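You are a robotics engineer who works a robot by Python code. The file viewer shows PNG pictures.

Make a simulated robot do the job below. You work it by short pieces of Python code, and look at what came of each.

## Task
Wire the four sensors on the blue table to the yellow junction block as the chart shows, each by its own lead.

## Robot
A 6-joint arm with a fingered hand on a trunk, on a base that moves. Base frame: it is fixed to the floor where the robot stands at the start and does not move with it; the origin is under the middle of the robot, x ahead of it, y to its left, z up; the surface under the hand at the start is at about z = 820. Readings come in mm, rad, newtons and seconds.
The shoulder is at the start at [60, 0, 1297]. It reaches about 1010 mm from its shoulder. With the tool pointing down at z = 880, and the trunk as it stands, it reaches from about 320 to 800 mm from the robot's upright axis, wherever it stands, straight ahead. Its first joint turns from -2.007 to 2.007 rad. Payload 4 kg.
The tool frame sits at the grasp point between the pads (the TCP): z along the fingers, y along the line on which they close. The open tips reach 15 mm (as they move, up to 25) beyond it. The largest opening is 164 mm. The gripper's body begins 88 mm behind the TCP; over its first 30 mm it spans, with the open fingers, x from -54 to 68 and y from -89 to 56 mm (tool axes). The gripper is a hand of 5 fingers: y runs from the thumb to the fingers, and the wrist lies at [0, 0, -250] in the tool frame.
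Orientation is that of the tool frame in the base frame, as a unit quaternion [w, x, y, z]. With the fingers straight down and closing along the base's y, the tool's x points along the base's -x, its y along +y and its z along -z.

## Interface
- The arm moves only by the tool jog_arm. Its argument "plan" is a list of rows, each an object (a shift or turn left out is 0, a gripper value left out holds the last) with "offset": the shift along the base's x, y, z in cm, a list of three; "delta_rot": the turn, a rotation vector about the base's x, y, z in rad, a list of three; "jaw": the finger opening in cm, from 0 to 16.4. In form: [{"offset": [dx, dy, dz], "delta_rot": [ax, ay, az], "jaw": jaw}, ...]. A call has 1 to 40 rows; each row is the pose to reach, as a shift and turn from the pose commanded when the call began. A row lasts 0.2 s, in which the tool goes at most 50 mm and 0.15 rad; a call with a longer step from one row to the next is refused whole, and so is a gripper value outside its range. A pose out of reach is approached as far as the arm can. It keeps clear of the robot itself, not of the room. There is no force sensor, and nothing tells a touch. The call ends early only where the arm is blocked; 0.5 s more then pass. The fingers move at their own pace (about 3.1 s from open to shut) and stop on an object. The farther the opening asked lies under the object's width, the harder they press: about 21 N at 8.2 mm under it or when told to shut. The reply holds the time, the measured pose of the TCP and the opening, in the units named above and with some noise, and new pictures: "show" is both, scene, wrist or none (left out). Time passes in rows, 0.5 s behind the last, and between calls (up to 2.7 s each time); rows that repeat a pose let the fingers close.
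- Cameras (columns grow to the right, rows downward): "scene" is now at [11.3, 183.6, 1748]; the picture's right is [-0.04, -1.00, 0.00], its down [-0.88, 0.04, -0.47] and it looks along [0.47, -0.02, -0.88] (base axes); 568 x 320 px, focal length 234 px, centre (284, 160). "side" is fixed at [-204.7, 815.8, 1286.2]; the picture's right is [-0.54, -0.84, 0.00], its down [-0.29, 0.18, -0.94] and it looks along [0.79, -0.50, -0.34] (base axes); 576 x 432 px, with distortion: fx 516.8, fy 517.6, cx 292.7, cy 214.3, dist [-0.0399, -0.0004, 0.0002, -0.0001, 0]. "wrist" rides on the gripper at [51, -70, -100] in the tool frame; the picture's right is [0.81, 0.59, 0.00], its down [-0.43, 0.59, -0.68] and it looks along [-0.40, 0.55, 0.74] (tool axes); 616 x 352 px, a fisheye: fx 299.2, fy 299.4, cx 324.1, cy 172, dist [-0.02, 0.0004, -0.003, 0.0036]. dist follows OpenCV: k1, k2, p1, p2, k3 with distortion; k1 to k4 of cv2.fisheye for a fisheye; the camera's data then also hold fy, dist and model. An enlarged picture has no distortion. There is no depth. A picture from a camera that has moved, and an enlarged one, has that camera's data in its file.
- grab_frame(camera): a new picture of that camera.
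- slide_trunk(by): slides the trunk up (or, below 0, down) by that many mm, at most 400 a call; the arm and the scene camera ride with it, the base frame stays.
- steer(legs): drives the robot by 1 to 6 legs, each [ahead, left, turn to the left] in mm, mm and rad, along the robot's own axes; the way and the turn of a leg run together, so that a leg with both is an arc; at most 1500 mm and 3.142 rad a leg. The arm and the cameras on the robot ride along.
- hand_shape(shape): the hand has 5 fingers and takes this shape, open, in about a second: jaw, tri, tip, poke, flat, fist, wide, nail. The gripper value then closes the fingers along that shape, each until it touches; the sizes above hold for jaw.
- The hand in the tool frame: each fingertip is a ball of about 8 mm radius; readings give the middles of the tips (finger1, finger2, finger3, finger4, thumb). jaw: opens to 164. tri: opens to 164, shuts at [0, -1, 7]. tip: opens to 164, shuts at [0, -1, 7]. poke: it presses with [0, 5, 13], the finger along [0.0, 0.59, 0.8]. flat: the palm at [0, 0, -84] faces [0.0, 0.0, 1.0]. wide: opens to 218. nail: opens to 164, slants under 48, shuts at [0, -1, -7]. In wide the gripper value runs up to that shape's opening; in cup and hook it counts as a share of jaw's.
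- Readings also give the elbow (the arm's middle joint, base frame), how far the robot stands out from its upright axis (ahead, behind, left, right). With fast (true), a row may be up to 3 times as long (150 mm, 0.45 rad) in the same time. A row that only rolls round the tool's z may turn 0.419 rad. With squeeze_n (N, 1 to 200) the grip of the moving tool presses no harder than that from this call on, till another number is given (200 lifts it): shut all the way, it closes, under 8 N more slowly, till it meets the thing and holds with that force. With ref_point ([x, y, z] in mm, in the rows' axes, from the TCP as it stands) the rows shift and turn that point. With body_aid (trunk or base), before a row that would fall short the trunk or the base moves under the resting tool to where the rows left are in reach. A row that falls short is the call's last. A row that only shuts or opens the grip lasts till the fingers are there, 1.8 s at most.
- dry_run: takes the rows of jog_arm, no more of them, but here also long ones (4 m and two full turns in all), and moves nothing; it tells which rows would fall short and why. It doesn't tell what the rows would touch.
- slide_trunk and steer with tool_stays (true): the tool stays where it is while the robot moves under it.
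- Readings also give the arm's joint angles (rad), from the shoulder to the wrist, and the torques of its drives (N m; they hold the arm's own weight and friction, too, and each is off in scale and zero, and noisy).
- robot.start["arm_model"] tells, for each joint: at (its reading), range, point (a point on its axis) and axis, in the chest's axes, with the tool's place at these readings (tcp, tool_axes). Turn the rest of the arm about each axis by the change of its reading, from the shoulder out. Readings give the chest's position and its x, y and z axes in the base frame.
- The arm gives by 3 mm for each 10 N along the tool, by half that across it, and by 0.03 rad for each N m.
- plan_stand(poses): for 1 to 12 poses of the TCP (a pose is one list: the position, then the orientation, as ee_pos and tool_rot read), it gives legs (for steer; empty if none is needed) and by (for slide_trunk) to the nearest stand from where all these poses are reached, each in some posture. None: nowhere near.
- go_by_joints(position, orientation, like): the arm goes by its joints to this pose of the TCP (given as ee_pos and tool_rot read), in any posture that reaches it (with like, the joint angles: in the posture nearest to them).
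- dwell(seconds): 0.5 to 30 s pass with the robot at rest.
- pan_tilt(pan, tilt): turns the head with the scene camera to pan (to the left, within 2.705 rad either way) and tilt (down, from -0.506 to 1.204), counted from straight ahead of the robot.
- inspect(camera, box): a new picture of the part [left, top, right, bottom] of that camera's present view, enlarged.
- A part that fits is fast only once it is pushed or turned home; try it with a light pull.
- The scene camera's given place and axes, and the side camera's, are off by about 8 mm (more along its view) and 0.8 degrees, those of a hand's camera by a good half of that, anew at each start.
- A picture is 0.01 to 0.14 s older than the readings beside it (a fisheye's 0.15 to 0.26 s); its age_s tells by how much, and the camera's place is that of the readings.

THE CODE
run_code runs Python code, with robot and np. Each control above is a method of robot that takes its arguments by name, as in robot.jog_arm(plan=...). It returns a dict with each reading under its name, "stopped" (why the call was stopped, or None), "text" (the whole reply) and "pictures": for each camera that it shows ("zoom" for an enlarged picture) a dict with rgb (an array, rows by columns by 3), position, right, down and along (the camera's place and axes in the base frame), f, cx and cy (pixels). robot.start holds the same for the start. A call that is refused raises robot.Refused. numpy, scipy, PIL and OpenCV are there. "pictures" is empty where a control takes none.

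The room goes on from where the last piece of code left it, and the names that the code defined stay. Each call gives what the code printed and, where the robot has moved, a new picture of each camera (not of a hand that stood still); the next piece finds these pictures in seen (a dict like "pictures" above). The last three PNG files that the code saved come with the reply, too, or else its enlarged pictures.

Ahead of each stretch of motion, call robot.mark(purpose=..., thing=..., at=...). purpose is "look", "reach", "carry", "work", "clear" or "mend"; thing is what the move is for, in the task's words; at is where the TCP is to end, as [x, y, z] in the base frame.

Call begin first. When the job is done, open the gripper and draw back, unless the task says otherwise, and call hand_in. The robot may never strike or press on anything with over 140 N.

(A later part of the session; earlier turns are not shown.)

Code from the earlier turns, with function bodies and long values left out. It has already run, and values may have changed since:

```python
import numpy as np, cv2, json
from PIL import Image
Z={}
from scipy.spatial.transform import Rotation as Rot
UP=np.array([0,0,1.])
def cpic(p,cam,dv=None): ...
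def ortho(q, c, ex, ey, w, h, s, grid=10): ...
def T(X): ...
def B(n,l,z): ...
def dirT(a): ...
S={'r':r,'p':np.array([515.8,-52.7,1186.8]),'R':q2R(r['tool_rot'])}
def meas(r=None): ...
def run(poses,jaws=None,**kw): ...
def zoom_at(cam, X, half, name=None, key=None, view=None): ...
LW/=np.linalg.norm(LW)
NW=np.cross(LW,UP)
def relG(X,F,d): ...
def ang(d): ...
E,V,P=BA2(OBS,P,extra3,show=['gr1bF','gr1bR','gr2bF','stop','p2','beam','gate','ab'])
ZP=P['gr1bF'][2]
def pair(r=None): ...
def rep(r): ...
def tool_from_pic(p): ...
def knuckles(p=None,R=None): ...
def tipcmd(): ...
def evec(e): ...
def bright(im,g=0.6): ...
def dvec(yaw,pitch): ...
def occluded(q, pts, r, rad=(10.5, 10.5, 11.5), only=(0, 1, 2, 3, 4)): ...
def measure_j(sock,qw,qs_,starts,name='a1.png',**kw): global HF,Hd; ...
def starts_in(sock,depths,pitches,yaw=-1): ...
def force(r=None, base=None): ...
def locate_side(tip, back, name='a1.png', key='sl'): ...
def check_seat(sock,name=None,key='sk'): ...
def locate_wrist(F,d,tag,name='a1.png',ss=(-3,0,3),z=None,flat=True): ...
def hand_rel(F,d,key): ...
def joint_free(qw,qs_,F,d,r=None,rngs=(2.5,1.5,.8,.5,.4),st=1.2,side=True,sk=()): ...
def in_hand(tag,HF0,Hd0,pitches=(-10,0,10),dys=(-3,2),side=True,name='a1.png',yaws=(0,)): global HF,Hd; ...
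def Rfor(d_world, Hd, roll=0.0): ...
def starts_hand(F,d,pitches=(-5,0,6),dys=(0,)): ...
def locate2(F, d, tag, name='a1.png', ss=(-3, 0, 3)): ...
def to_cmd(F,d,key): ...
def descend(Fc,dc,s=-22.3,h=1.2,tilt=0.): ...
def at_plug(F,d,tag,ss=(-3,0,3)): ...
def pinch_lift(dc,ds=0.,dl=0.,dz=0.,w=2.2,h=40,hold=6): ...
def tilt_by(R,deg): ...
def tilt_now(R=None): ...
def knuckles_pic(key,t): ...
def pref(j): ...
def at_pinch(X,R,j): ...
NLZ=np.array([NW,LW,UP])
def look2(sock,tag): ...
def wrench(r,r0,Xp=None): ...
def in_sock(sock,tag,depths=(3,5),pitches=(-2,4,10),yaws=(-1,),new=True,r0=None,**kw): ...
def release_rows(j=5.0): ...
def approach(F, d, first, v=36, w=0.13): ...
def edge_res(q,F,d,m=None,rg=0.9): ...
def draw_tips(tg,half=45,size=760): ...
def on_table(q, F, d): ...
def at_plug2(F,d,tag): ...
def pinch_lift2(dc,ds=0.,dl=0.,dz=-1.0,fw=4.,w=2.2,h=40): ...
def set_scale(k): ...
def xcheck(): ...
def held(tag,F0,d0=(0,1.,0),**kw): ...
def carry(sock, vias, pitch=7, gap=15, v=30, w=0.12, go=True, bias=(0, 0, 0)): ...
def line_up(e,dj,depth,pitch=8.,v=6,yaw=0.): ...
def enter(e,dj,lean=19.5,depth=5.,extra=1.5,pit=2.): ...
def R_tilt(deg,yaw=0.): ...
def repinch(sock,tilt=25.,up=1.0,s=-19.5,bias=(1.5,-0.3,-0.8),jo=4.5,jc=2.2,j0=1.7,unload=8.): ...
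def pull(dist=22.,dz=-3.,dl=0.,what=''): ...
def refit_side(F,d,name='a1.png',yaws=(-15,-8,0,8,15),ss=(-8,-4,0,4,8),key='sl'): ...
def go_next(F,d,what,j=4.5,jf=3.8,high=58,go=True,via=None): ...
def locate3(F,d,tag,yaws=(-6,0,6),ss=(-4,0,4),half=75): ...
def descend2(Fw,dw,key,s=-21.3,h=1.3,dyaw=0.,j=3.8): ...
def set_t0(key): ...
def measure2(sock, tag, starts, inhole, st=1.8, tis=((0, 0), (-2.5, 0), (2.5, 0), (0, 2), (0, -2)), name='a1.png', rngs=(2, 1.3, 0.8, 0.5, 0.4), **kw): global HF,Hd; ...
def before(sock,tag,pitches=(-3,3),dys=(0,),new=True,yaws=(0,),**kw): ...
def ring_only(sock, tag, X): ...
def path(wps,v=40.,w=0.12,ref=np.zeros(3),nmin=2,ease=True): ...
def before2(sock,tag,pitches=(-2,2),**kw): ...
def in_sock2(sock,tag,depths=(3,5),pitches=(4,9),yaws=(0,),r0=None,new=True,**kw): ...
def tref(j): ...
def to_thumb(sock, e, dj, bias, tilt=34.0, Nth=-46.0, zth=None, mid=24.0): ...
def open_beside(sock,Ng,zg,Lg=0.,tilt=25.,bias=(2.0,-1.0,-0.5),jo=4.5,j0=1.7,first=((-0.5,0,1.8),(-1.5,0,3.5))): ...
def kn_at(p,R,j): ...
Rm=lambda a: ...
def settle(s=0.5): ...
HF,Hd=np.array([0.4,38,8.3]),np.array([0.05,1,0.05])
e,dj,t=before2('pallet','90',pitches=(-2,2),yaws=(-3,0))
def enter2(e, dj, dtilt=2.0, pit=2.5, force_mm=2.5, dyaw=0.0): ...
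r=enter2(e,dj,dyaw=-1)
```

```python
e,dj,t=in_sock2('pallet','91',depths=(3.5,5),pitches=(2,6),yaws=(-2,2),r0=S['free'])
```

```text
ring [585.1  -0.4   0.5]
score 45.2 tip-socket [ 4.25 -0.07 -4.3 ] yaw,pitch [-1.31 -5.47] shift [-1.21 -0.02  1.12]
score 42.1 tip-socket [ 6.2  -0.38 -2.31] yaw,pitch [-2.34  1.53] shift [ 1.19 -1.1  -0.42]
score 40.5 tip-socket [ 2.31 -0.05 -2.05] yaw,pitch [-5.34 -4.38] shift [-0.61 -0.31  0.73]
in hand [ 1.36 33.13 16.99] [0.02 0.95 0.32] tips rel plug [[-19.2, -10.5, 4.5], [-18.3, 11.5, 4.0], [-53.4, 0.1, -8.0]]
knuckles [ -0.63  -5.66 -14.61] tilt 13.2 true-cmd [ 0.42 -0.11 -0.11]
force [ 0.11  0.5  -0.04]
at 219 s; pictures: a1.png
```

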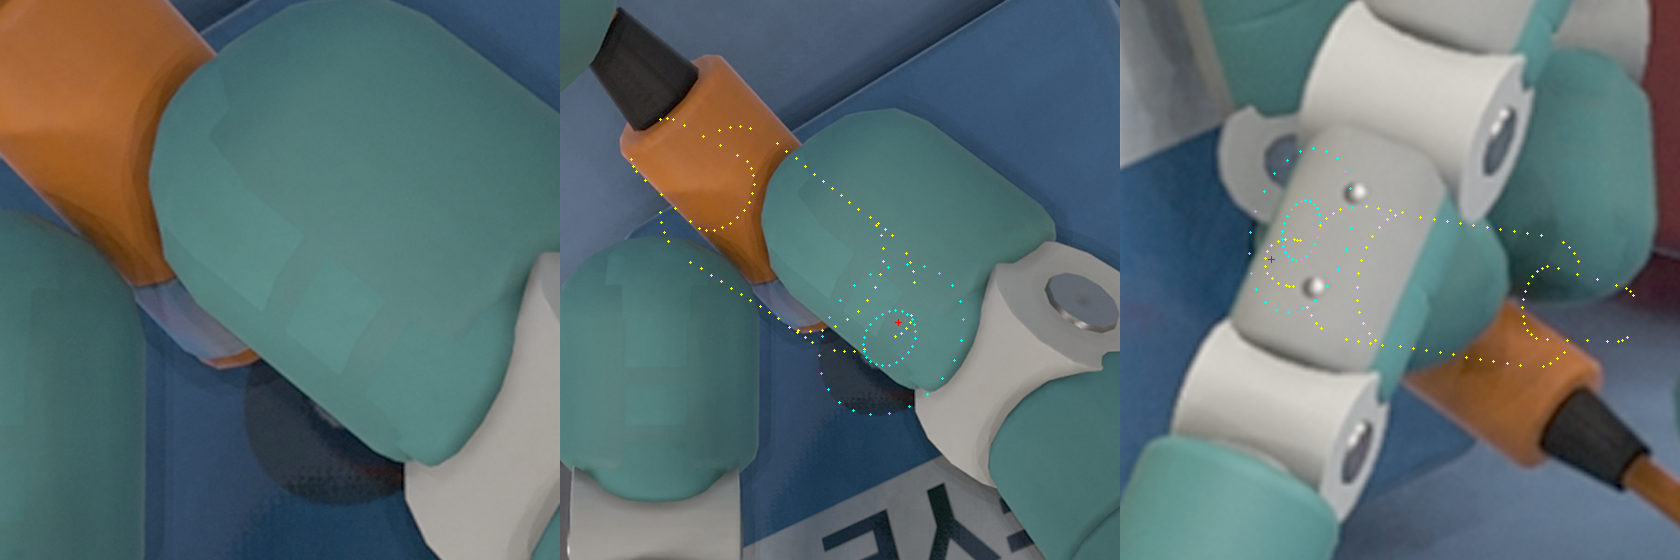

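```python
e,dj,t=in_sock2('pallet','91',depths=(1.5,3),pitches=(17,21,25),yaws=(0,),new=False)
```

```text
ring [585.1  -0.4   0.5]
score 106.7 tip-socket [1.54 0.05 0.63] yaw,pitch [ 4.58 24.07] shift [ 0.91 -0.95 -0.2 ]
score 95.8 tip-socket [1.23 0.1  0.75] yaw,pitch [ 4.35 23.65] shift [ 0.7  -0.88 -0.07]
score 74.4 tip-socket [1.78 0.07 0.76] yaw,pitch [ 4.14 23.9 ] shift [-0.77 -0.21  0.8 ]
in hand [ 1.29 29.53 14.9 ] [ 0.12  0.98 -0.19] tips rel plug [[-10.3, -11.9, 10.2], [-11.9, 10.1, 10.2], [-47.0, -5.0, 16.6]]
knuckles [  1.49  -3.53 -12.48] tilt 13.2 true-cmd [ 2.55 -1.04 -1.43]
at 219 s; pictures: a1.png
```

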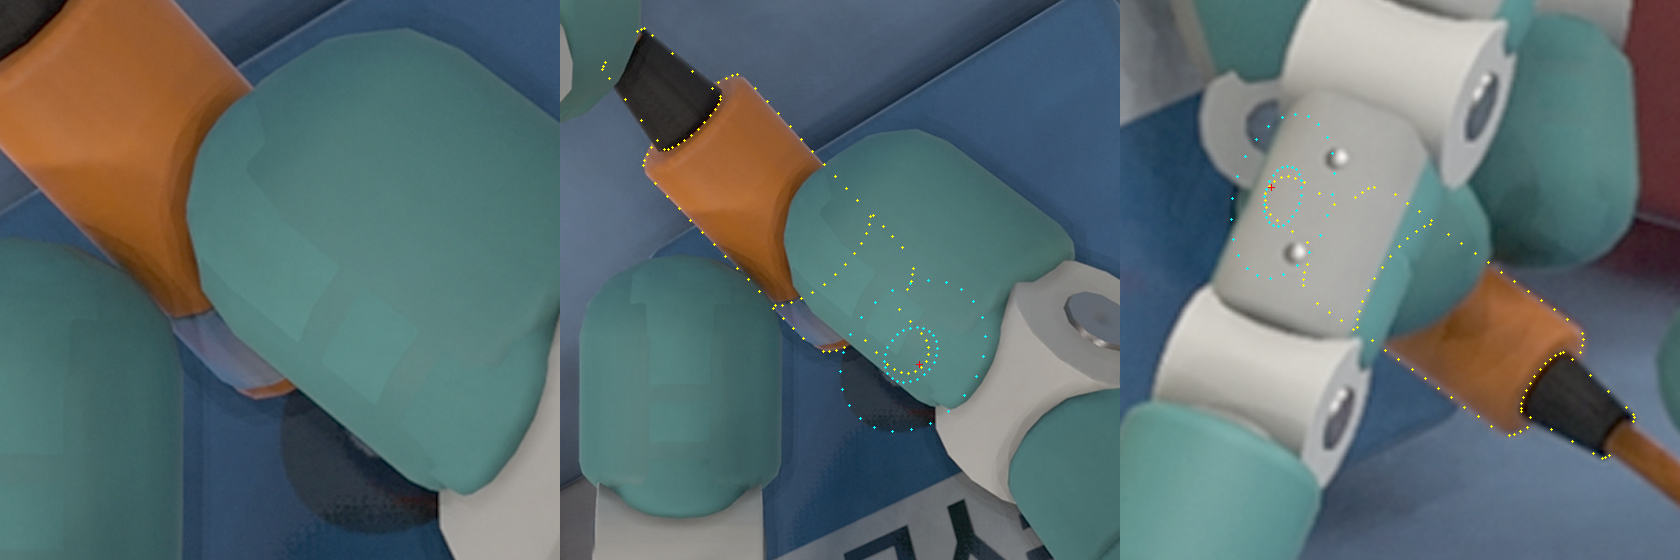

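```python
def plug_frame(sock,e,dj):
    F=P[sock]+evec(e)-10*dj; rt=np.cross(dj,UP); rt/=np.linalg.norm(rt); return F,rt,np.cross(rt,dj)
Fp,rt,uv=plug_frame('pallet',e,dj); bias=evec((2.0,-0.6,-0.6))
R0=S['R']; X0=S['p']+R0@pref(2.2); R1=R_tilt(11,0.5); rv=Rot.from_matrix(R1@R0.T).as_rotvec(); Rm=lambda a:Rot.from_rotvec(rv*a).as_matrix()@R0
Xg=Fp-18.5*dj-0.8*uv-bias; print(NLZ@(X0-P['pallet']),NLZ@(Xg-P['pallet']))
Xa=X0+3*UP-1*NW; Xb=Xg+9*uv
seq=[(X0+2*UP-0.3*NW,R0,2.2,None),(Xa,R0,3.2,3.2),(0.7*Xa+0.3*Xb,Rm(.3),4.6,4.6),(0.25*Xa+0.75*Xb,Rm(.7),4.6,None),(Xg+6*uv,R1,4.6,None),(Xg+2.5*uv,R1,4.6,None),(Xg+0.5*uv,R1,4.6,None),(Xg,R1,4.6,None)]
poses=[at_pinch(X,R,j) for X,R,j,_ in seq]; kn=[kn_at(*p_,s_[2]).max().round(1) for p_,s_ in zip(poses,seq)]; print(kn); assert max(kn)<1
robot.mark(purpose='mend',thing='orange plug into the pallet eye',at=poses[-1][0].tolist())
r=run(poses,[j for *_,j in seq],squeeze_n=10)
```

```text
[-25.86  -0.31   2.59] [-26.07  -1.41 -11.13]
[np.float64(-2.1), np.float64(-3.7), np.float64(-6.3), np.float64(-7.5), np.float64(-6.4), np.float64(-5.0), np.float64(-4.2), np.float64(-4.0)]
t 221.4 stopped None tcp(T) [ -51.28 -201.29  855.3 ] err [ 1.02  1.27 -1.17] rot err mrad [ 1.79 -0.72 -3.63] w 45.9
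  q [-0.28  0.87  0.    1.29  0.02  0.79 -0.1 ] tq [  0.84 -23.16   0.7   -9.75   0.01  -0.3    0.  ] chest z 1098.2
  tips f2,f3,th [[17.8, 24.9, 7.6], [-17.2, 24.4, 7.4], [-0.3, -30.4, 5.8]]
at 221 s; pictures: scene, wrist, side
```

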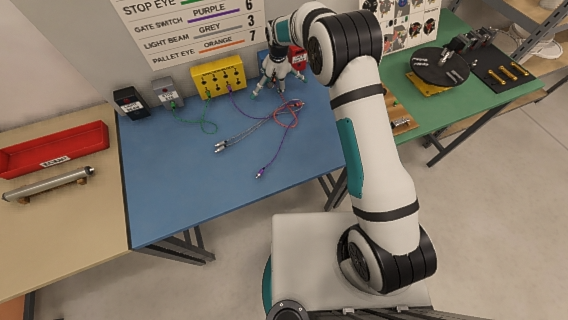

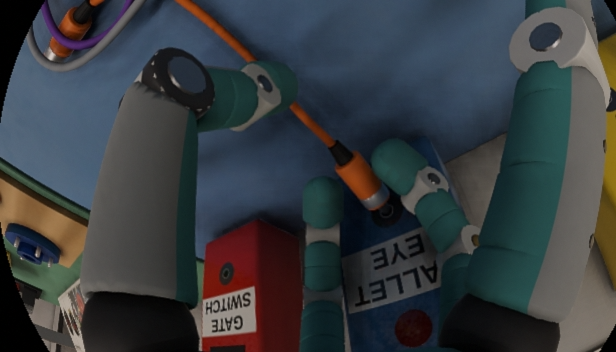

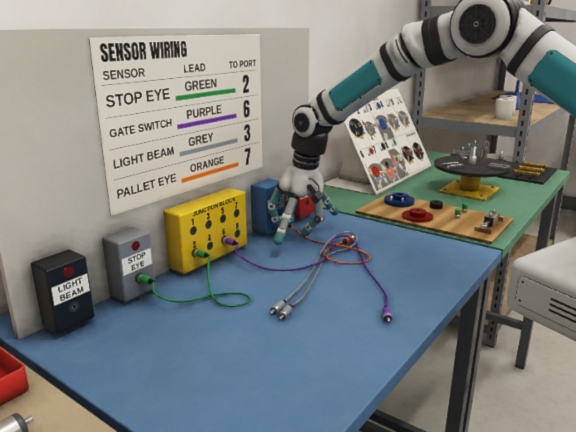

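```python
e,dj,t=in_sock2('pallet','92',depths=(1.5,),pitches=(19,23,26),yaws=(1,5)); S['free2']=S['r']
```

```text
ring [1303.79   -0.55    1.55]
score 117.6 tip-socket [1.27 0.05 0.58] yaw,pitch [ 3.13 23.36] shift [ 0.16 -1.13  1.44]
score 105.5 tip-socket [ 3.74 -0.66 -0.64] yaw,pitch [ 3.5  24.05] shift [ 2.05 -1.71  0.47]
score 92.6 tip-socket [ 0.13  0.04 -0.  ] yaw,pitch [ 0.46 17.02] shift [ 0.6  -1.26  1.22]
in hand [ 1.58 42.18  2.2 ] [ 0.05  0.98 -0.21] tips rel plug [[-17.3, -17.0, -1.9], [-19.3, 18.0, -0.9], [-71.7, -1.6, 12.0]]
knuckles [ -2.77  -6.27 -14.67] tilt 11.0 true-cmd [ 2.22 -0.62 -0.08]
at 221 s; pictures: a1.png
```

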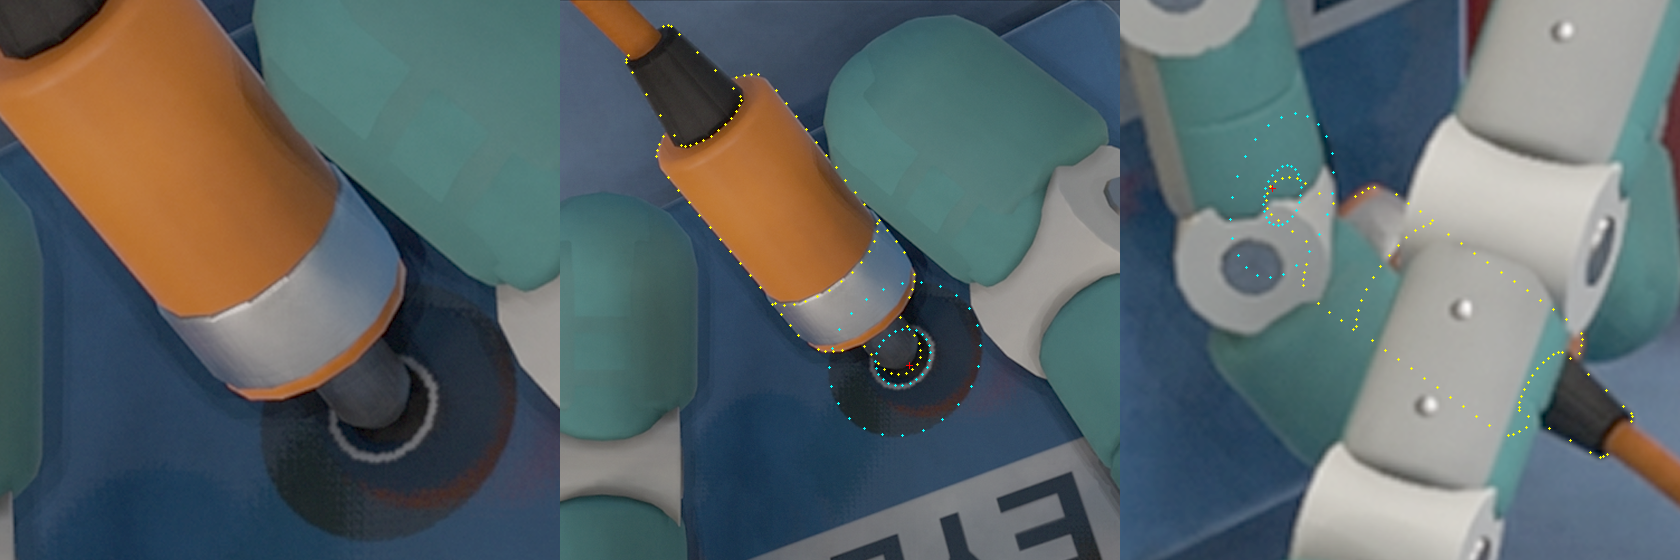

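```python
p0=S['p'].copy(); R0=S['R']; yv=R0[:,1]
seq=[(-1.2,4.0),(0,3.65),(1.5,3.3),(3.0,2.95),(4.2,2.6),(4.9,2.2),(5,None)]
r=run([(p0+a*yv+0.3*LW,R0) for a,_ in seq],[j for _,j in seq],squeeze_n=10); print(wrench(r,S['free2']))
```

```text
t 223.9 stopped None tcp(T) [ -47.84 -202.38  857.6 ] err [-0.45 -0.16  0.17] rot err mrad [ 1.79 -0.72 -3.63] w 23.1
  q [-0.28  0.88  0.    1.26  0.02  0.8  -0.1 ] tq [  1.63 -23.82   0.26  -9.96  -0.02  -0.33  -0.03] chest z 1098.2
  tips f2,f3,th [[13.1, 11.2, 5.6], [-13.0, 11.1, 5.4], [0.7, -11.5, 2.5]]
(array([-0.18, -0.74,  0.81]), array([ 0.25, -0.11,  0.08,  0.1 , -0.01, -0.04]))
at 224 s; pictures: scene, wrist, side
```

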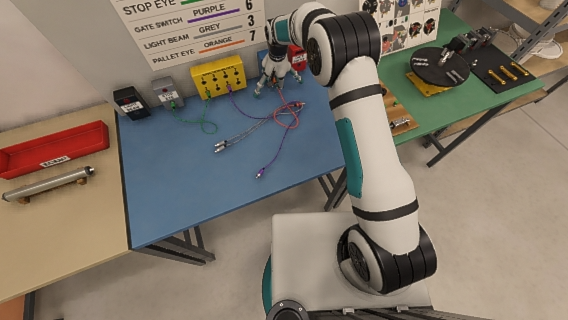

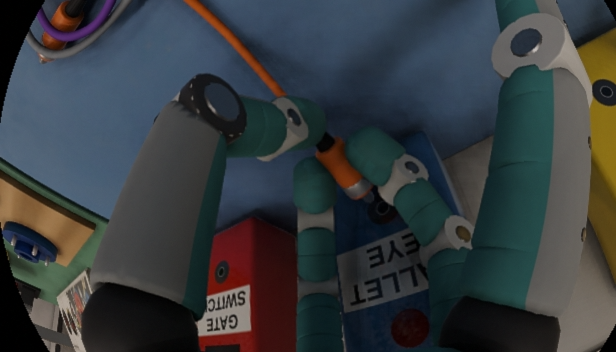

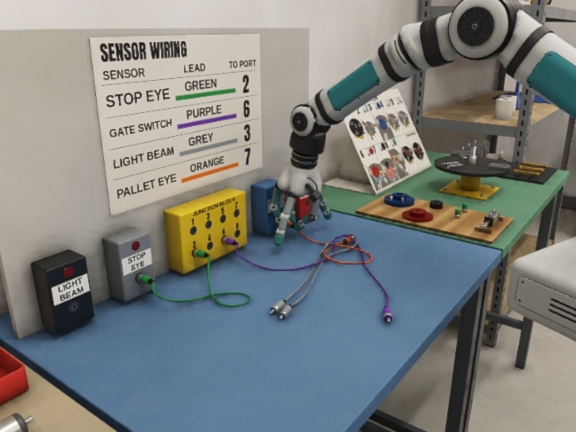

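```python
e,dj,t=in_sock2('pallet','93',depths=(0,2),pitches=(19,23,26),yaws=(1,))
```

```text
ring [962.29  -0.1   -0.1 ]
score 43.9 tip-socket [ 0.62 -0.18  0.4 ] yaw,pitch [ 3.23 21.62] shift [ 0.68 -0.29 -0.59]
score 43.3 tip-socket [-0.33 -2.26 -0.03] yaw,pitch [-0.2  20.81] shift [-1.62  0.57  0.55]
score 43.0 tip-socket [-0.42  0.01 -0.14] yaw,pitch [ 2.87 20.76] shift [-1.3   0.45  0.4 ]
in hand [ 1.28 36.97  1.18] [ 0.05  0.98 -0.18] tips rel plug [[-25.5, -13.1, 0.1], [-26.9, 13.0, 0.8], [-47.9, -1.9, 7.5]]
knuckles [ -5.67 -13.35 -23.91] tilt 11.0 true-cmd [ 1.87 -0.85 -1.02]
at 224 s; pictures: a1.png
```

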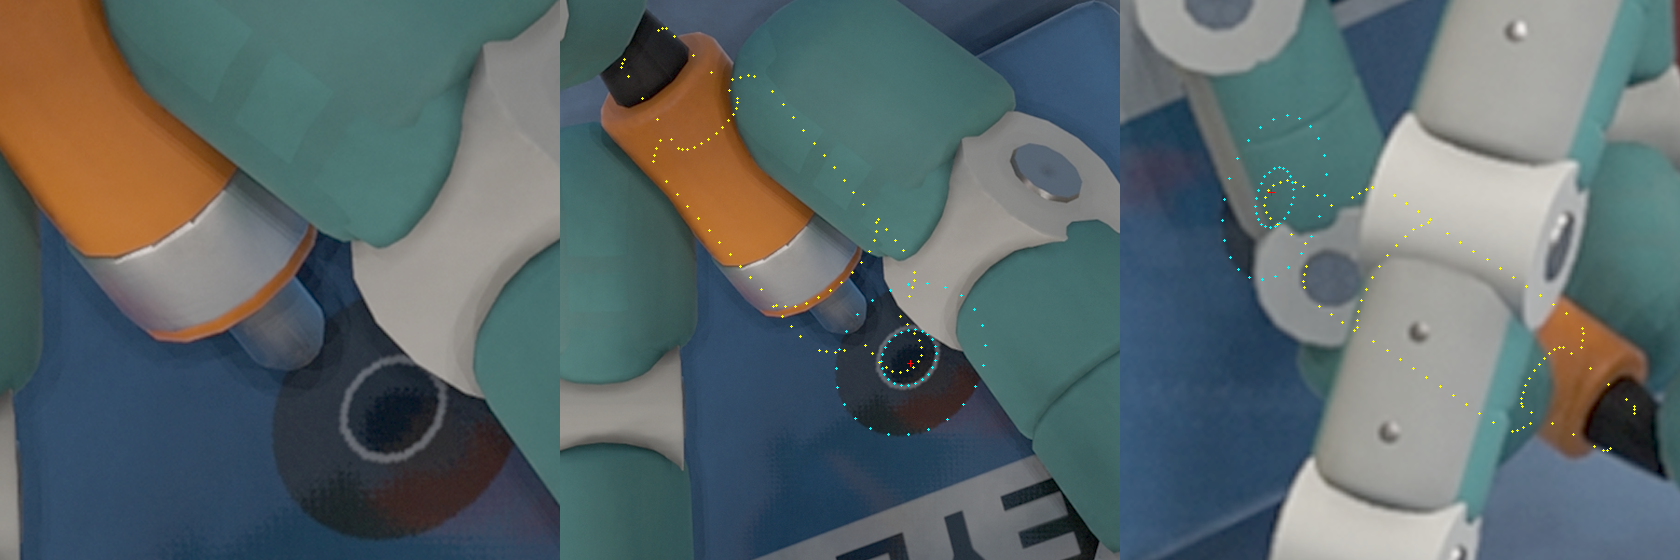

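```python
r=run([(S['p'],S['R'])]*2,None,squeeze_n=6); settle()
HF,Hd=np.array([-1,35,3.]),np.array([-0.03,0.98,-0.2])
e,dj,t=before2('pallet','94',pitches=(-4,0,4),yaws=(-3,3),dys=(-2.5,0,2.5))
```

```text
t 224.8 stopped None tcp(T) [ -47.93 -202.34  857.6 ] err [-0.54 -0.13  0.17] rot err mrad [ 1.79 -0.72 -3.63] w 21.6
  q [-0.28  0.88  0.    1.26  0.02  0.8  -0.1 ] tq [  1.74 -22.87   0.08  -9.99  -0.02  -0.41  -0.08] chest z 1098.2
  tips f2,f3,th [[12.8, 17.5, 7.8], [-13.3, 15.9, 7.4], [0.1, -19.1, 7.1]]
t 225.3 stopped None tcp(T) [ -47.84 -202.38  857.6 ] err [-0.45 -0.16  0.17] rot err mrad [ 1.79 -0.72 -3.63] w 22.2
  q [-0.28  0.88  0.    1.26  0.02  0.8  -0.1 ] tq [  1.49 -23.85  -0.62  -9.46  -0.06  -0.31  -0.04] chest z 1098.2
  tips f2,f3,th [[12.4, 17.1, 7.1], [-12.7, 17.7, 7.1], [0.1, -19.1, 7.1]]
ring [872.41   0.05  -0.4 ]
score 105.4 tip-socket [-0.82 -1.29 -4.07] yaw,pitch [ 3.38 19.56] shift [-0.42  0.15 -0.08]
score 97.2 tip-socket [-0.45 -1.45 -4.32] yaw,pitch [ 3.31 19.22] shift [ 0.07 -0.05 -0.31]
score 81.4 tip-socket [-1.06 -0.38 -2.41] yaw,pitch [ 5.03 22.01] shift [ 0.27 -0.12 -0.46]
in hand [-0.31 35.6   5.65] [ 0.05  0.99 -0.15] tips rel plug [[-17.9, -13.7, 1.0], [-18.5, 11.4, 1.4], [-54.3, -3.3, 6.5]]
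knuckles [ -3.71  -9.04 -18.23] tilt 11.0 true-cmd [ 0.76 -0.41 -0.51]
at 225 s; pictures: scene, wrist, side, a1.png
```

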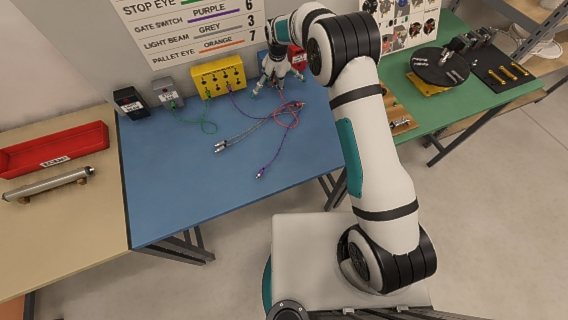

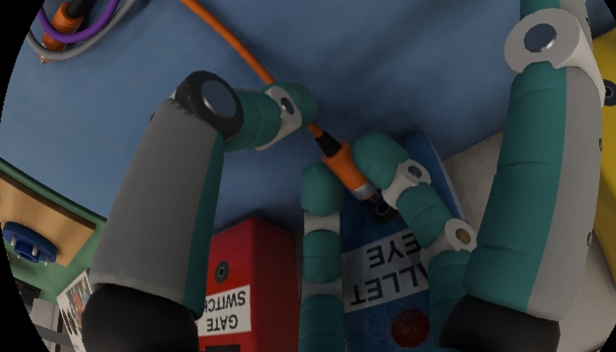

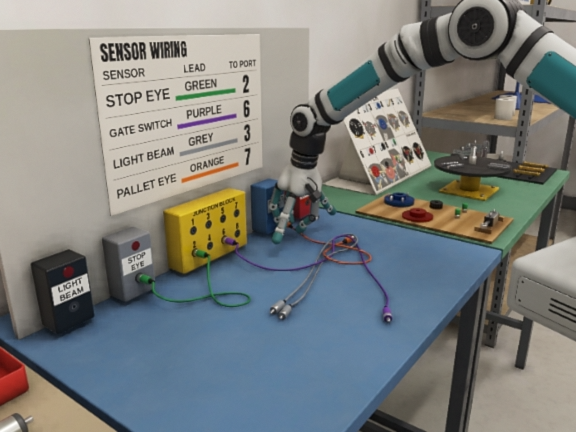

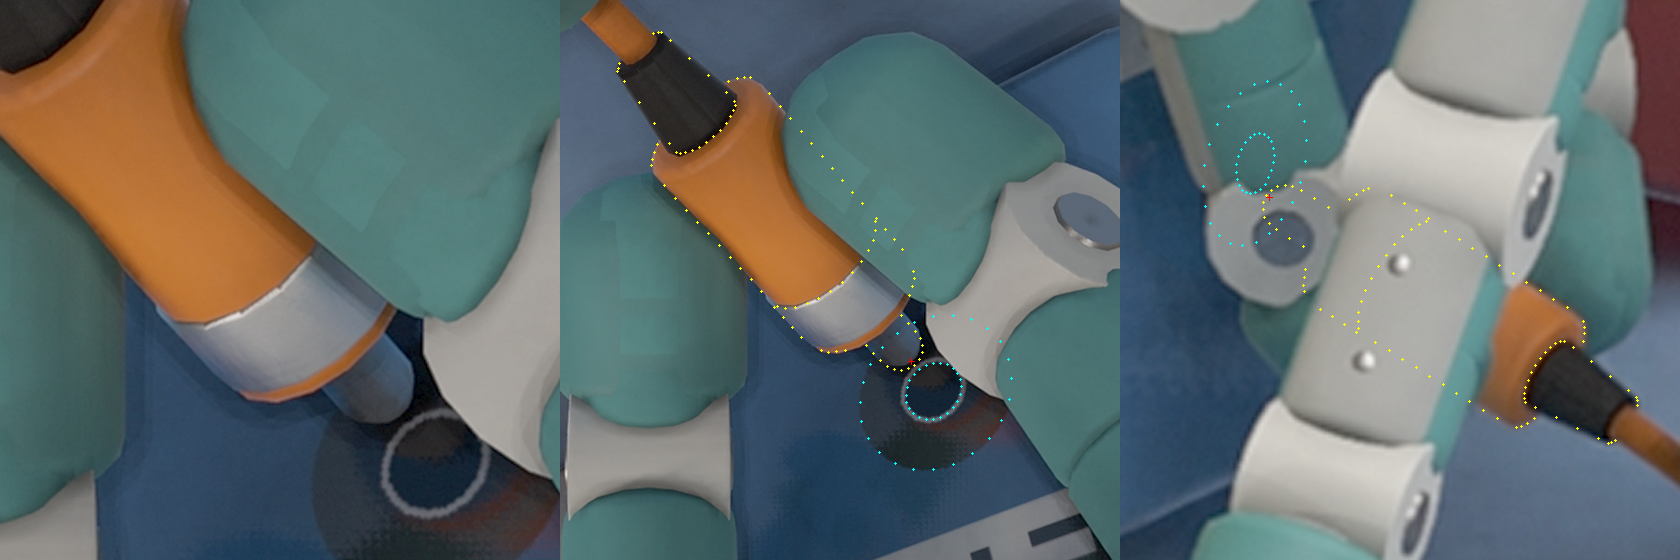

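```python
bias=evec((1.3,-0.5,-0.3)); R1=R_tilt(1.0,-3); ref=pref(2.2)
Xg=B(-44,T(P['pallet'])[1],ZP+2.3)-bias; X0=S['p']+S['R']@ref
rv=Rot.from_matrix(R1@S['R'].T).as_rotvec(); Rm=lambda a:Rot.from_rotvec(rv*a).as_matrix()@S['R']
poses=path([(X0*0.5+Xg*0.5-3*NW,Rm(0.5)),(Xg+4*UP,R1),(Xg,R1)],v=9,w=0.06,ref=ref)
kn=[knuckles(*p_).max().round(1) for p_ in poses]; print(kn); assert max(kn)<-1
pe=poses[-1][0]; poses+=[(pe,R1),(pe-1*NW,R1)]
robot.mark(purpose='mend',thing='orange lead, first plug',at=pe.tolist())
r=run(poses,[None]*(len(poses)-2)+[4.0,None],squeeze_n=8)
```

```text
[np.float64(-7.0), np.float64(-9.7), np.float64(-9.8), np.float64(-9.1), np.float64(-9.1), np.float64(-9.1)]
t 227.9 stopped None tcp(T) [ -61.62 -200.35  836.9 ] err [ 0.08 -0.73  0.3 ] rot err mrad [ 2.11 -3.69  2.52] w 42.4
  q [-0.29  0.99  0.    1.1   0.    1.02 -0.02] tq [  1.22 -24.12   0.12  -9.95   0.03  -0.06   0.01] chest z 1098.2
  tips f2,f3,th [[14.8, 24.2, 5.3], [-14.1, 25.8, 6.1], [-0.3, -27.9, 6.6]]
at 228 s; pictures: scene, wrist, side
```

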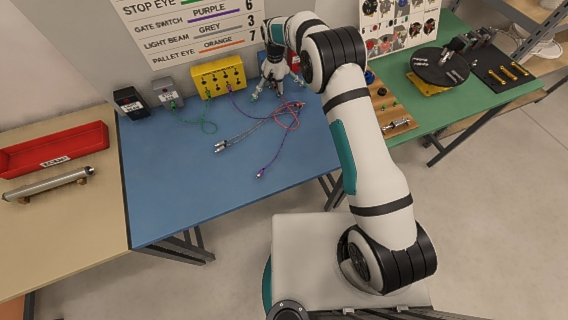

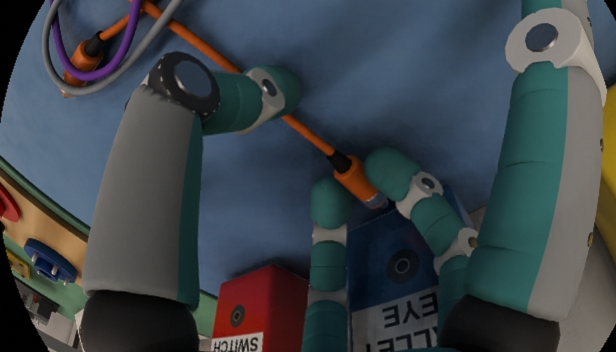

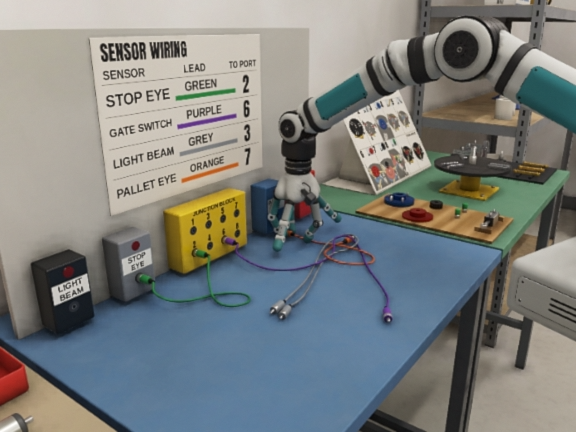

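```python
d=dirT(0); F=meas()[0]+meas()[1]@np.array([0,39,8.]); F[2]=ZP
Fw,dw=locate3(F,d,'95',half=85,ss=(-6,-3,0,3),yaws=(-4,4)); hand_rel(Fw,dw,'w95'); print(knuckles())
def cord_view(tag,Fw,dw,name='a2.png'):
    pw=robot.grab_frame(camera='wrist')['pictures']['wrist']; q=cpic(pw,'wrist')
    im=ortho(q,Fw-50*dw-4.5*UP,np.cross(dw,UP),-dw,80,140,6,grid=10); Image.fromarray(bright(im,0.75)).save(name)
cord_view('95',Fw,dw)
```

```text
score 32 free dz 2.8
wrist [ -15.68 -201.45  827.47] [0.63 0.  ] rel guess [ 6.82 -0.84  0.  ] picture-command [-0.02  1.25  0.74] picture-reading [-0.1   1.98  0.44]
tips rel plug (s,right,up) [[-20.8, -16.9, 5.1], [-21.0, 12.1, 4.3], [-73.6, -5.0, 2.7]] in hand [-0.76 45.91 10.84] [0.06 1.   0.02]
[ -3.75 -14.05 -26.83]
at 228 s; pictures: a1.png, a2.png
```

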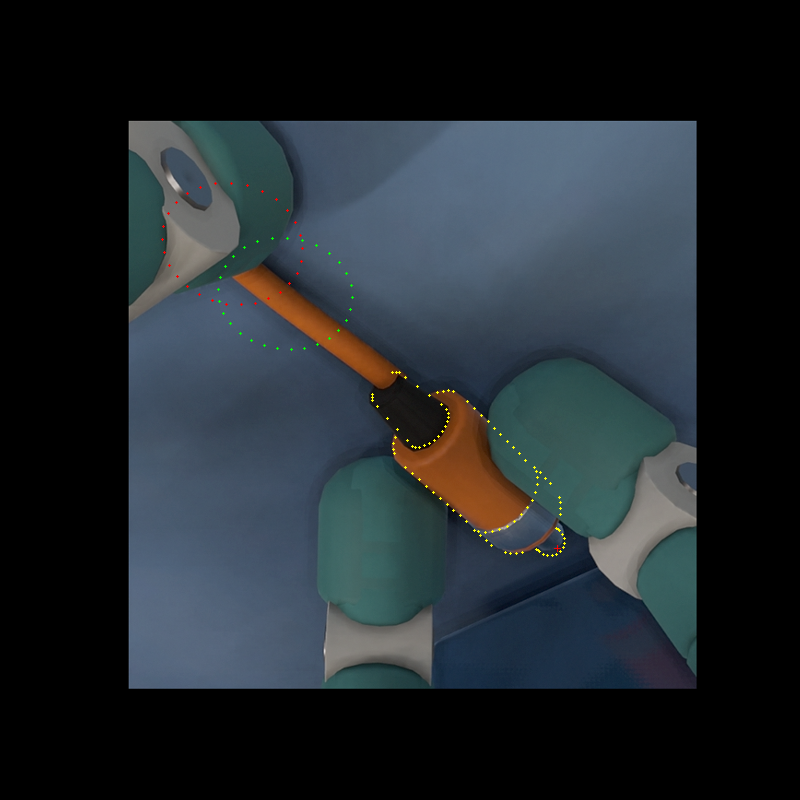

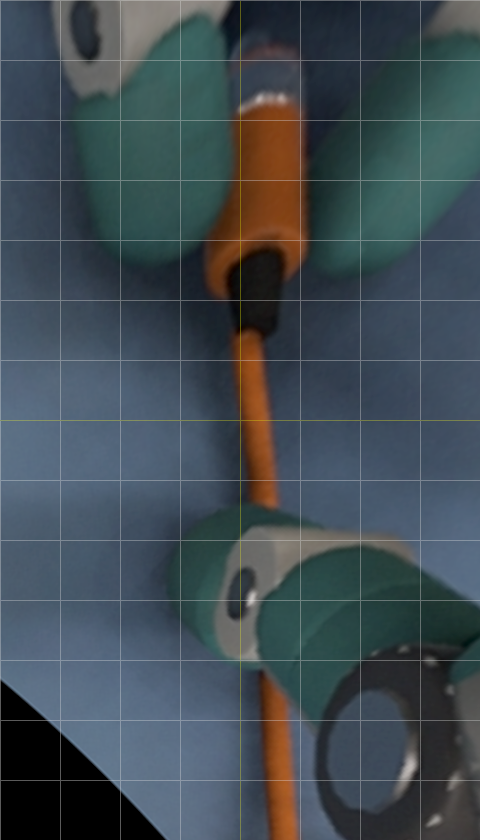

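```python
p0=S['p'].copy(); R0=S['R']; R1=R_tilt(0,-3.5); ref=pref(5.0); X0=p0+R0@ref
X1=X0-3.0*NW-1.3*UP-0.7*LW
r=run([(p0-0.5*NW,R0),(p0-1.5*NW,R0),(X1-R1@ref,R1),(X1-R1@ref,R1)],[5.0,None,None,None],squeeze_n=8)
```

```text
t 229.3 stopped None tcp(T) [ -63.03 -200.13  836.5 ] err [ 1.53 -0.03  0.74] rot err mrad [-2.37 -3.22  2.85] w 50.6
  q [-0.29  1.    0.    1.09 -0.    1.05 -0.01] tq [  1.4  -24.33   0.02  -8.62  -0.05   0.04   0.02] chest z 1098.3
  tips f2,f3,th [[19.0, 27.4, 7.2], [-19.0, 26.6, 6.3], [0.1, -32.9, 6.4]]
at 229 s; pictures: scene, wrist, side
```

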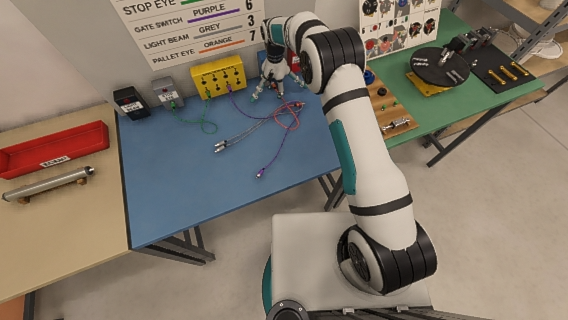

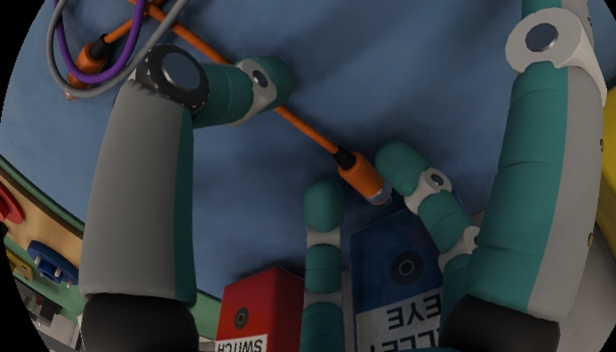

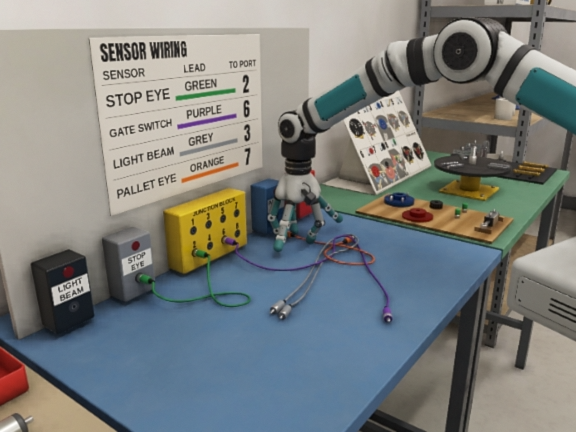

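```python
Fs,ds=refit_side(Fw,dw,None,yaws=(0,),ss=(-3,0,3))
Fw,dw=at_plug2(Fs,ds,'96'); print(knuckles())
```

```text
score 45 [ -16.   -200.24  827.47] [3.27 0.  ]
score 67 free dz 1.7
tips rel plug (s,right,up) [[-18.1, -18.6, 2.7], [-21.5, 19.2, 3.7], [-79.6, -3.9, 3.5]] in hand [ 1.68 46.75  9.95] [0.07 1.   0.  ]
reading: tips rel side estimate [[-17.5, -18.5, 1.8], [-22.7, 19.2, 2.9], [-79.6, -6.6, 2.6]]
[ -3.36 -12.76 -24.96]
at 229 s; pictures: a1.png
```

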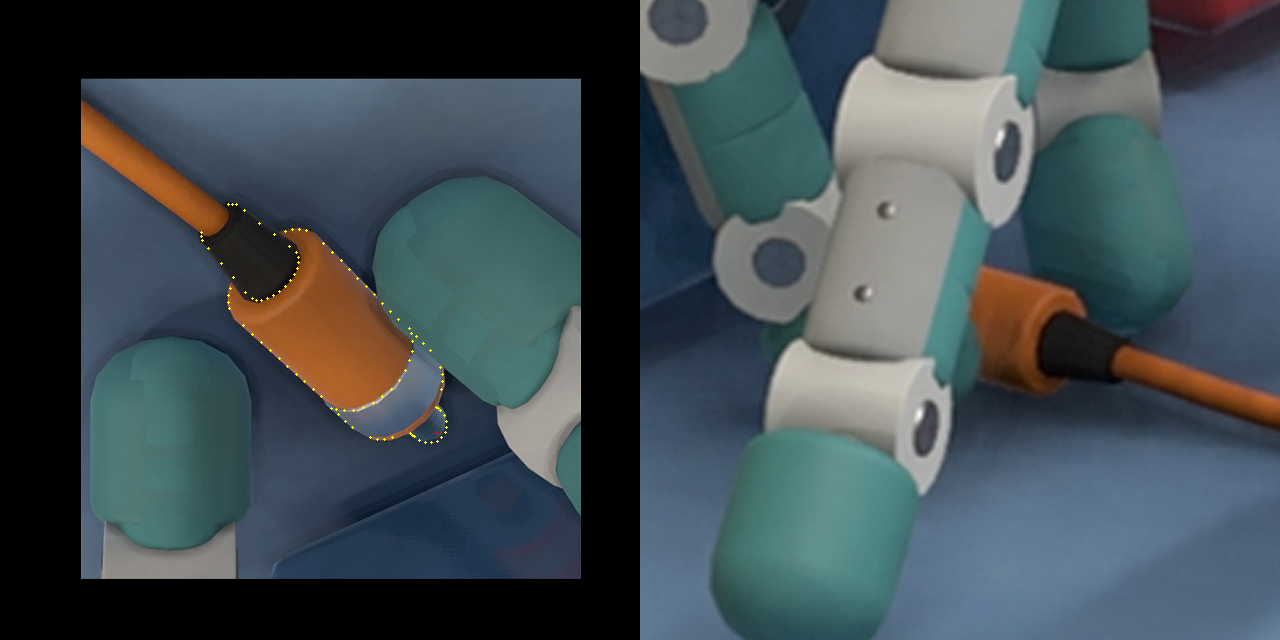

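```python
p1=S['p']-3.6*S['R'][:,1]-1.0*UP; R0=S['R']
r=run([(p1,R0)]*4,[None,None,1.8,1.8],squeeze_n=5)
```

```text
t 232.1 stopped None tcp(T) [ -67.03 -201.92  835.9 ] err [ 1.13 -2.05  1.14] rot err mrad [-2.37 -3.22  2.85] w 18.5
  q [-0.29  0.99  0.    1.11 -0.    1.04 -0.01] tq [  1.49 -23.52  -0.14  -9.03  -0.05  -0.06  -0.05] chest z 1098.3
  tips f2,f3,th [[10.9, 13.3, 7.5], [-11.4, 13.7, 7.0], [0.2, -16.3, 6.5]]
at 232 s; pictures: scene, wrist, side
```

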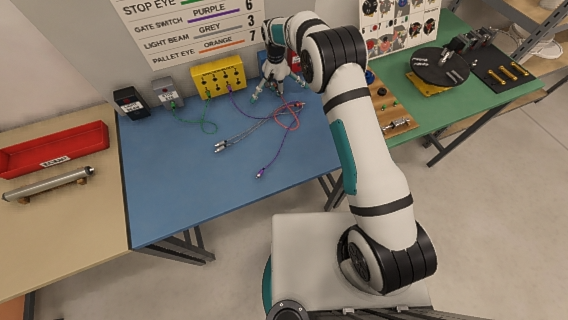

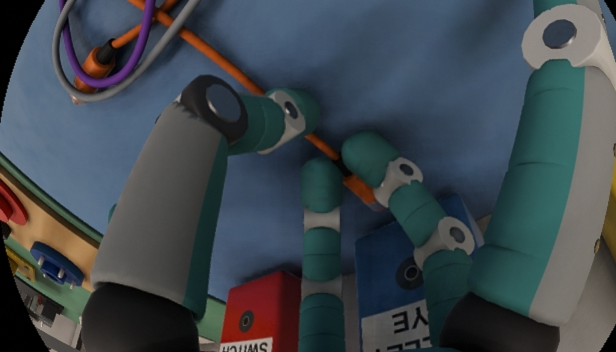

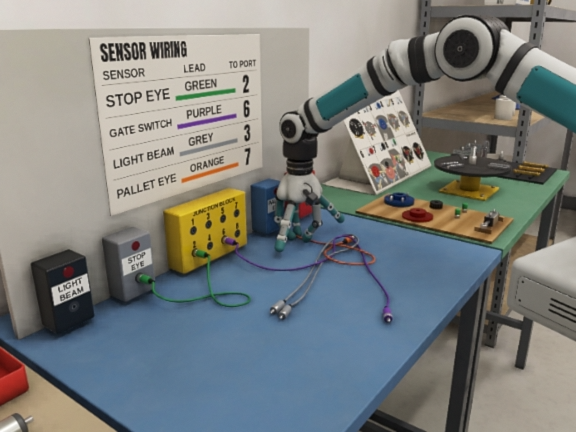

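```python
held('97',[1.5,48.5,8.5],[0.06,1,0.0],pitches=(-3,3),dys=(-3,0,3),yaws=(0,))
```

```text
score 37.2 in hand [-1.58 53.69 11.94] [ 0.09  1.   -0.06] shift [0.91 2.92 4.89]
score 36.8 in hand [ 0.43 48.3   7.73] [0.05 1.   0.01] shift [-2.71 -0.99 -0.99]
score 36.8 in hand [-0.05 49.28  8.65] [0.06 1.   0.  ] shift [0.61 0.72 0.23]
tips rel plug [[-38.8, -16.1, 6.5], [-40.4, 6.1, 7.3], [-69.2, -8.2, 9.3]] plug [ -14.11 -206.03  824.98] [1.87 3.35]
at 232 s; pictures: a1.png
```

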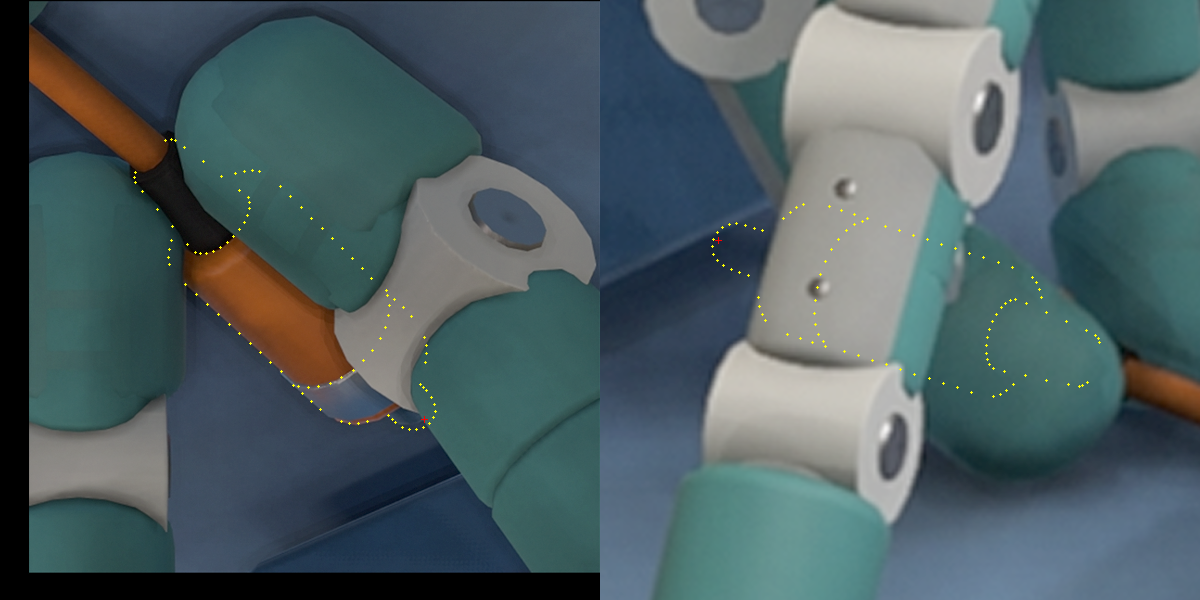

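```python
HF,Hd=np.array([0.3,47.2,8.1]),np.array([0.05,1,0.0]); Hd/=np.linalg.norm(Hd)
ref=HF+10*Hd; X0=tipcmd(); Rg=Rfor(dvec(0,5),Hd); X=P['pallet']-8*NW-evec((1.5,-0.6,-0.7))
rv=Rot.from_matrix(Rg@S['R'].T).as_rotvec(); Rm=lambda a:Rot.from_rotvec(rv*a).as_matrix()@S['R']
poses=[(S['p'].copy(),S['R'].copy())]*2+path([(X0+8*UP,Rm(0.05)),(X-1.5*NW-6*UP,Rm(0.85)),(X,Rg)],v=8,w=0.06,ref=ref)
robot.mark(purpose='carry',thing='orange plug to the pallet eye',at=poses[-1][0].tolist())
r=run(poses,[1.4]+[None]*(len(poses)-1),squeeze_n=5); settle()
```

```text
t 234.8 stopped None tcp(T) [ -67.26 -197.45  868.9 ] err [ 0.26  0.82 -0.59] rot err mrad [-3.35  7.19 -3.91] w 17.8
  q [-0.29  0.89  0.    1.22  0.01  0.96 -0.02] tq [  1.13 -22.33  -0.26 -10.1    0.03  -0.08   0.02] chest z 1098.2
  tips f2,f3,th [[10.9, 9.5, 5.0], [-10.0, 9.7, 5.2], [0.4, -11.8, 4.6]]
t 235.3 stopped None tcp(T) [ -67.26 -197.45  868.7 ] err [ 0.26  0.82 -0.79] rot err mrad [-3.35  7.19 -3.91] w 17.8
  q [-0.29  0.89  0.    1.22  0.01  0.96 -0.02] tq [  1.17 -22.94   0.07 -10.05  -0.04  -0.17  -0.09] chest z 1098.2
  tips f2,f3,th [[10.9, 9.5, 5.0], [-10.0, 9.7, 5.2], [0.4, -11.8, 4.6]]
at 235 s; pictures: scene, wrist, side
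```

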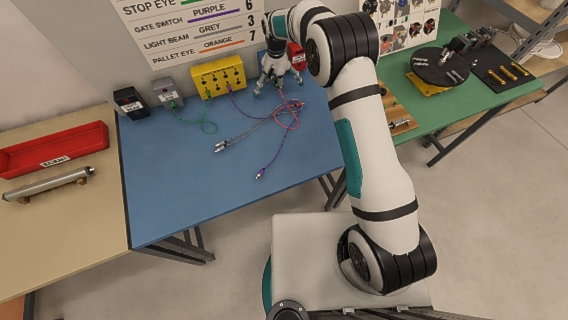

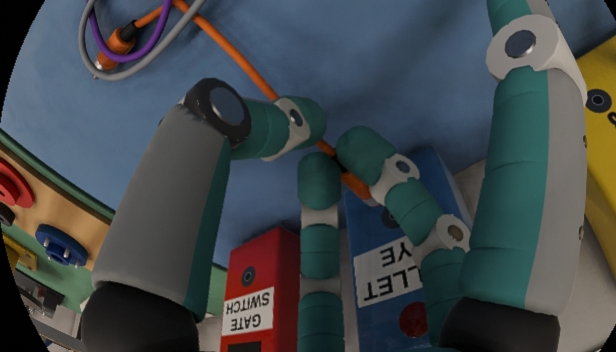

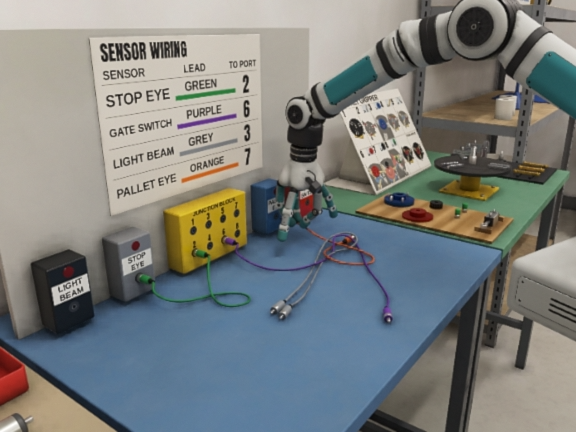

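```python
e,dj,t=before2('pallet','98',pitches=(-6,-2,2),yaws=(-3,1),dys=(-1.5,1.5))
```

```text
ring [805.32  -0.4    0.2 ]
score 59.1 tip-socket [-43.59  14.    21.77] yaw,pitch [-12.05 -15.18] shift [ 0.03 -0.4   0.19]
score 54.6 tip-socket [-39.7   11.42  17.89] yaw,pitch [-13.19 -15.67] shift [-1.    0.07  0.86]
score 53.4 tip-socket [  6.62  -8.64 -14.82] yaw,pitch [-0.09  4.38] shift [ 0.97 -0.82 -0.42]
in hand [ 14.46  13.29 -20.5 ] [-0.15  0.93  0.34] tips rel plug [[5.6, 3.8, -25.1], [9.0, 24.4, -24.4], [-12.8, 17.5, -31.4]]
knuckles [-20.6  -32.75 -45.77] tilt 5.0 true-cmd [ 1.73 -0.43 -0.9 ]
at 235 s; pictures: a1.png
```

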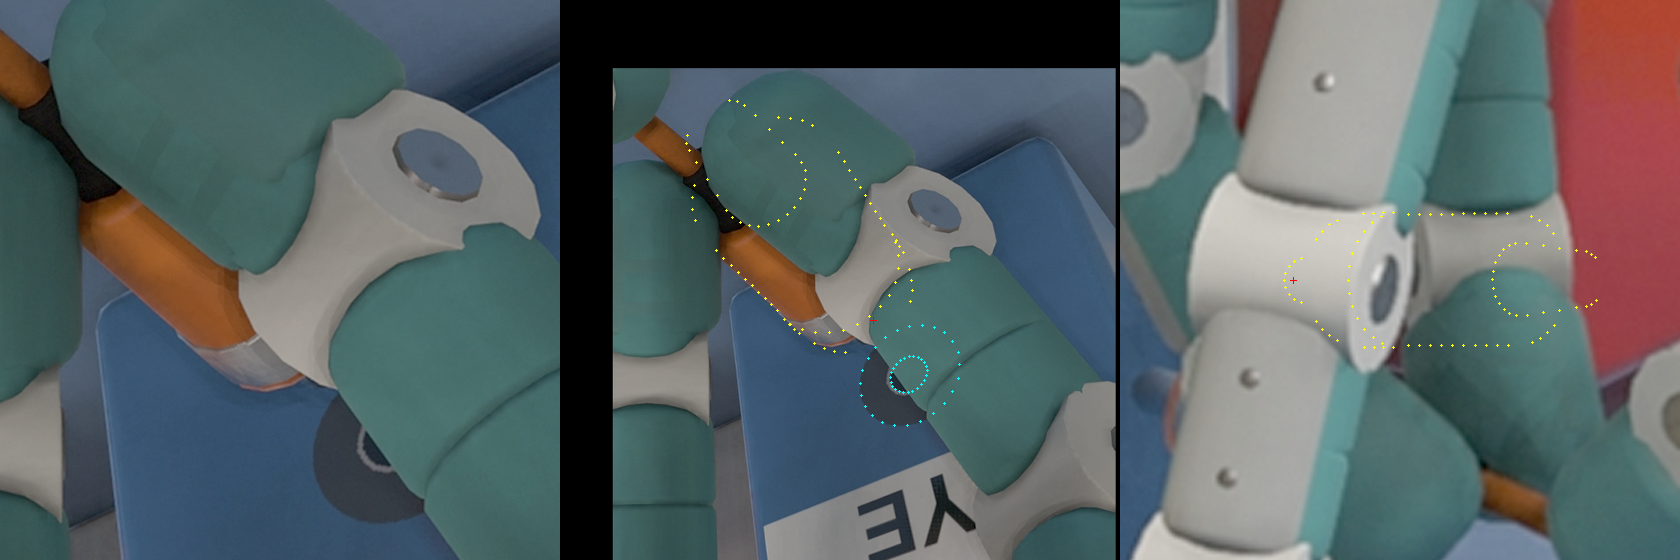

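```python
def boot_prior(tag,s0=-35.,sig=(1.2,0.7,1.5)):
    pt,Rt=tool_from_pic(Z['w'+tag]); Xp=pt+Rt@pair(S['r'+tag])
    return lambda F_,d_: np.tile((relG(Xp,F_,d_)-np.array([s0,0,0.8]))/np.array(sig)/4,16)
def boot_starts(tag,pitches,yaws,ss=(-35,)):
    pt,Rt=tool_from_pic(Z['w'+tag]); set_t0('w'+tag); Xp=pt+S['t0']+Rt@pair(S['r'+tag])
    return [(Xp-0.8*UP-s_*dvec(y_,p_),dvec(y_,p_)) for p_ in pitches for y_ in yaws for s_ in ss]
def before_boot(sock,tag,pitches=(2,5,8),yaws=(-3,0,3),new=True,ss=(-35,)):
    if new:
        X=meas()[0]+meas()[1]@(pair()+[0,38,0]); zoom_at('wrist',X-8*NW,68,None,'w'+tag,'w'+tag); zoom_at('side',X,48,None,'s'+tag); S['r'+tag]=S['r']
    b_,_,_=ring_only(sock,tag,P[sock]); print('ring',np.round(b_,2)); S['free']=S['r']
    return measure2(sock,tag,boot_starts(tag,pitches,yaws,ss),False,tis=((b_[2],b_[1]),),sk=(),pr=boot_prior(tag),rngs=(1.6,1,.7,.5,.4))
e,dj,t=before_boot('pallet','99')
```

```text
ring [805.23  -0.25   0.2 ]
score 56.9 tip-socket [-10.85  -0.38  -1.93] yaw,pitch [-2.08 -0.02] shift [-0.15 -0.31  0.3 ]
score 44.3 tip-socket [-11.67   5.28   6.89] yaw,pitch [ 5.88 11.47] shift [ 1.03 -0.82 -0.45]
score 43.5 tip-socket [-11.35   4.81   6.34] yaw,pitch [ 5.33 11.07] shift [ 1.09 -0.85 -0.49]
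in hand [ 0.04 44.29  8.44] [0.02 1.   0.08] tips rel plug [[-34.8, -11.4, 0.7], [-34.9, 9.5, 0.5], [-56.2, -1.3, -0.6]]
knuckles [-20.78 -32.93 -45.94] tilt 5.0 true-cmd [ 1.55 -0.35 -0.78]
at 235 s; pictures: a1.png
```

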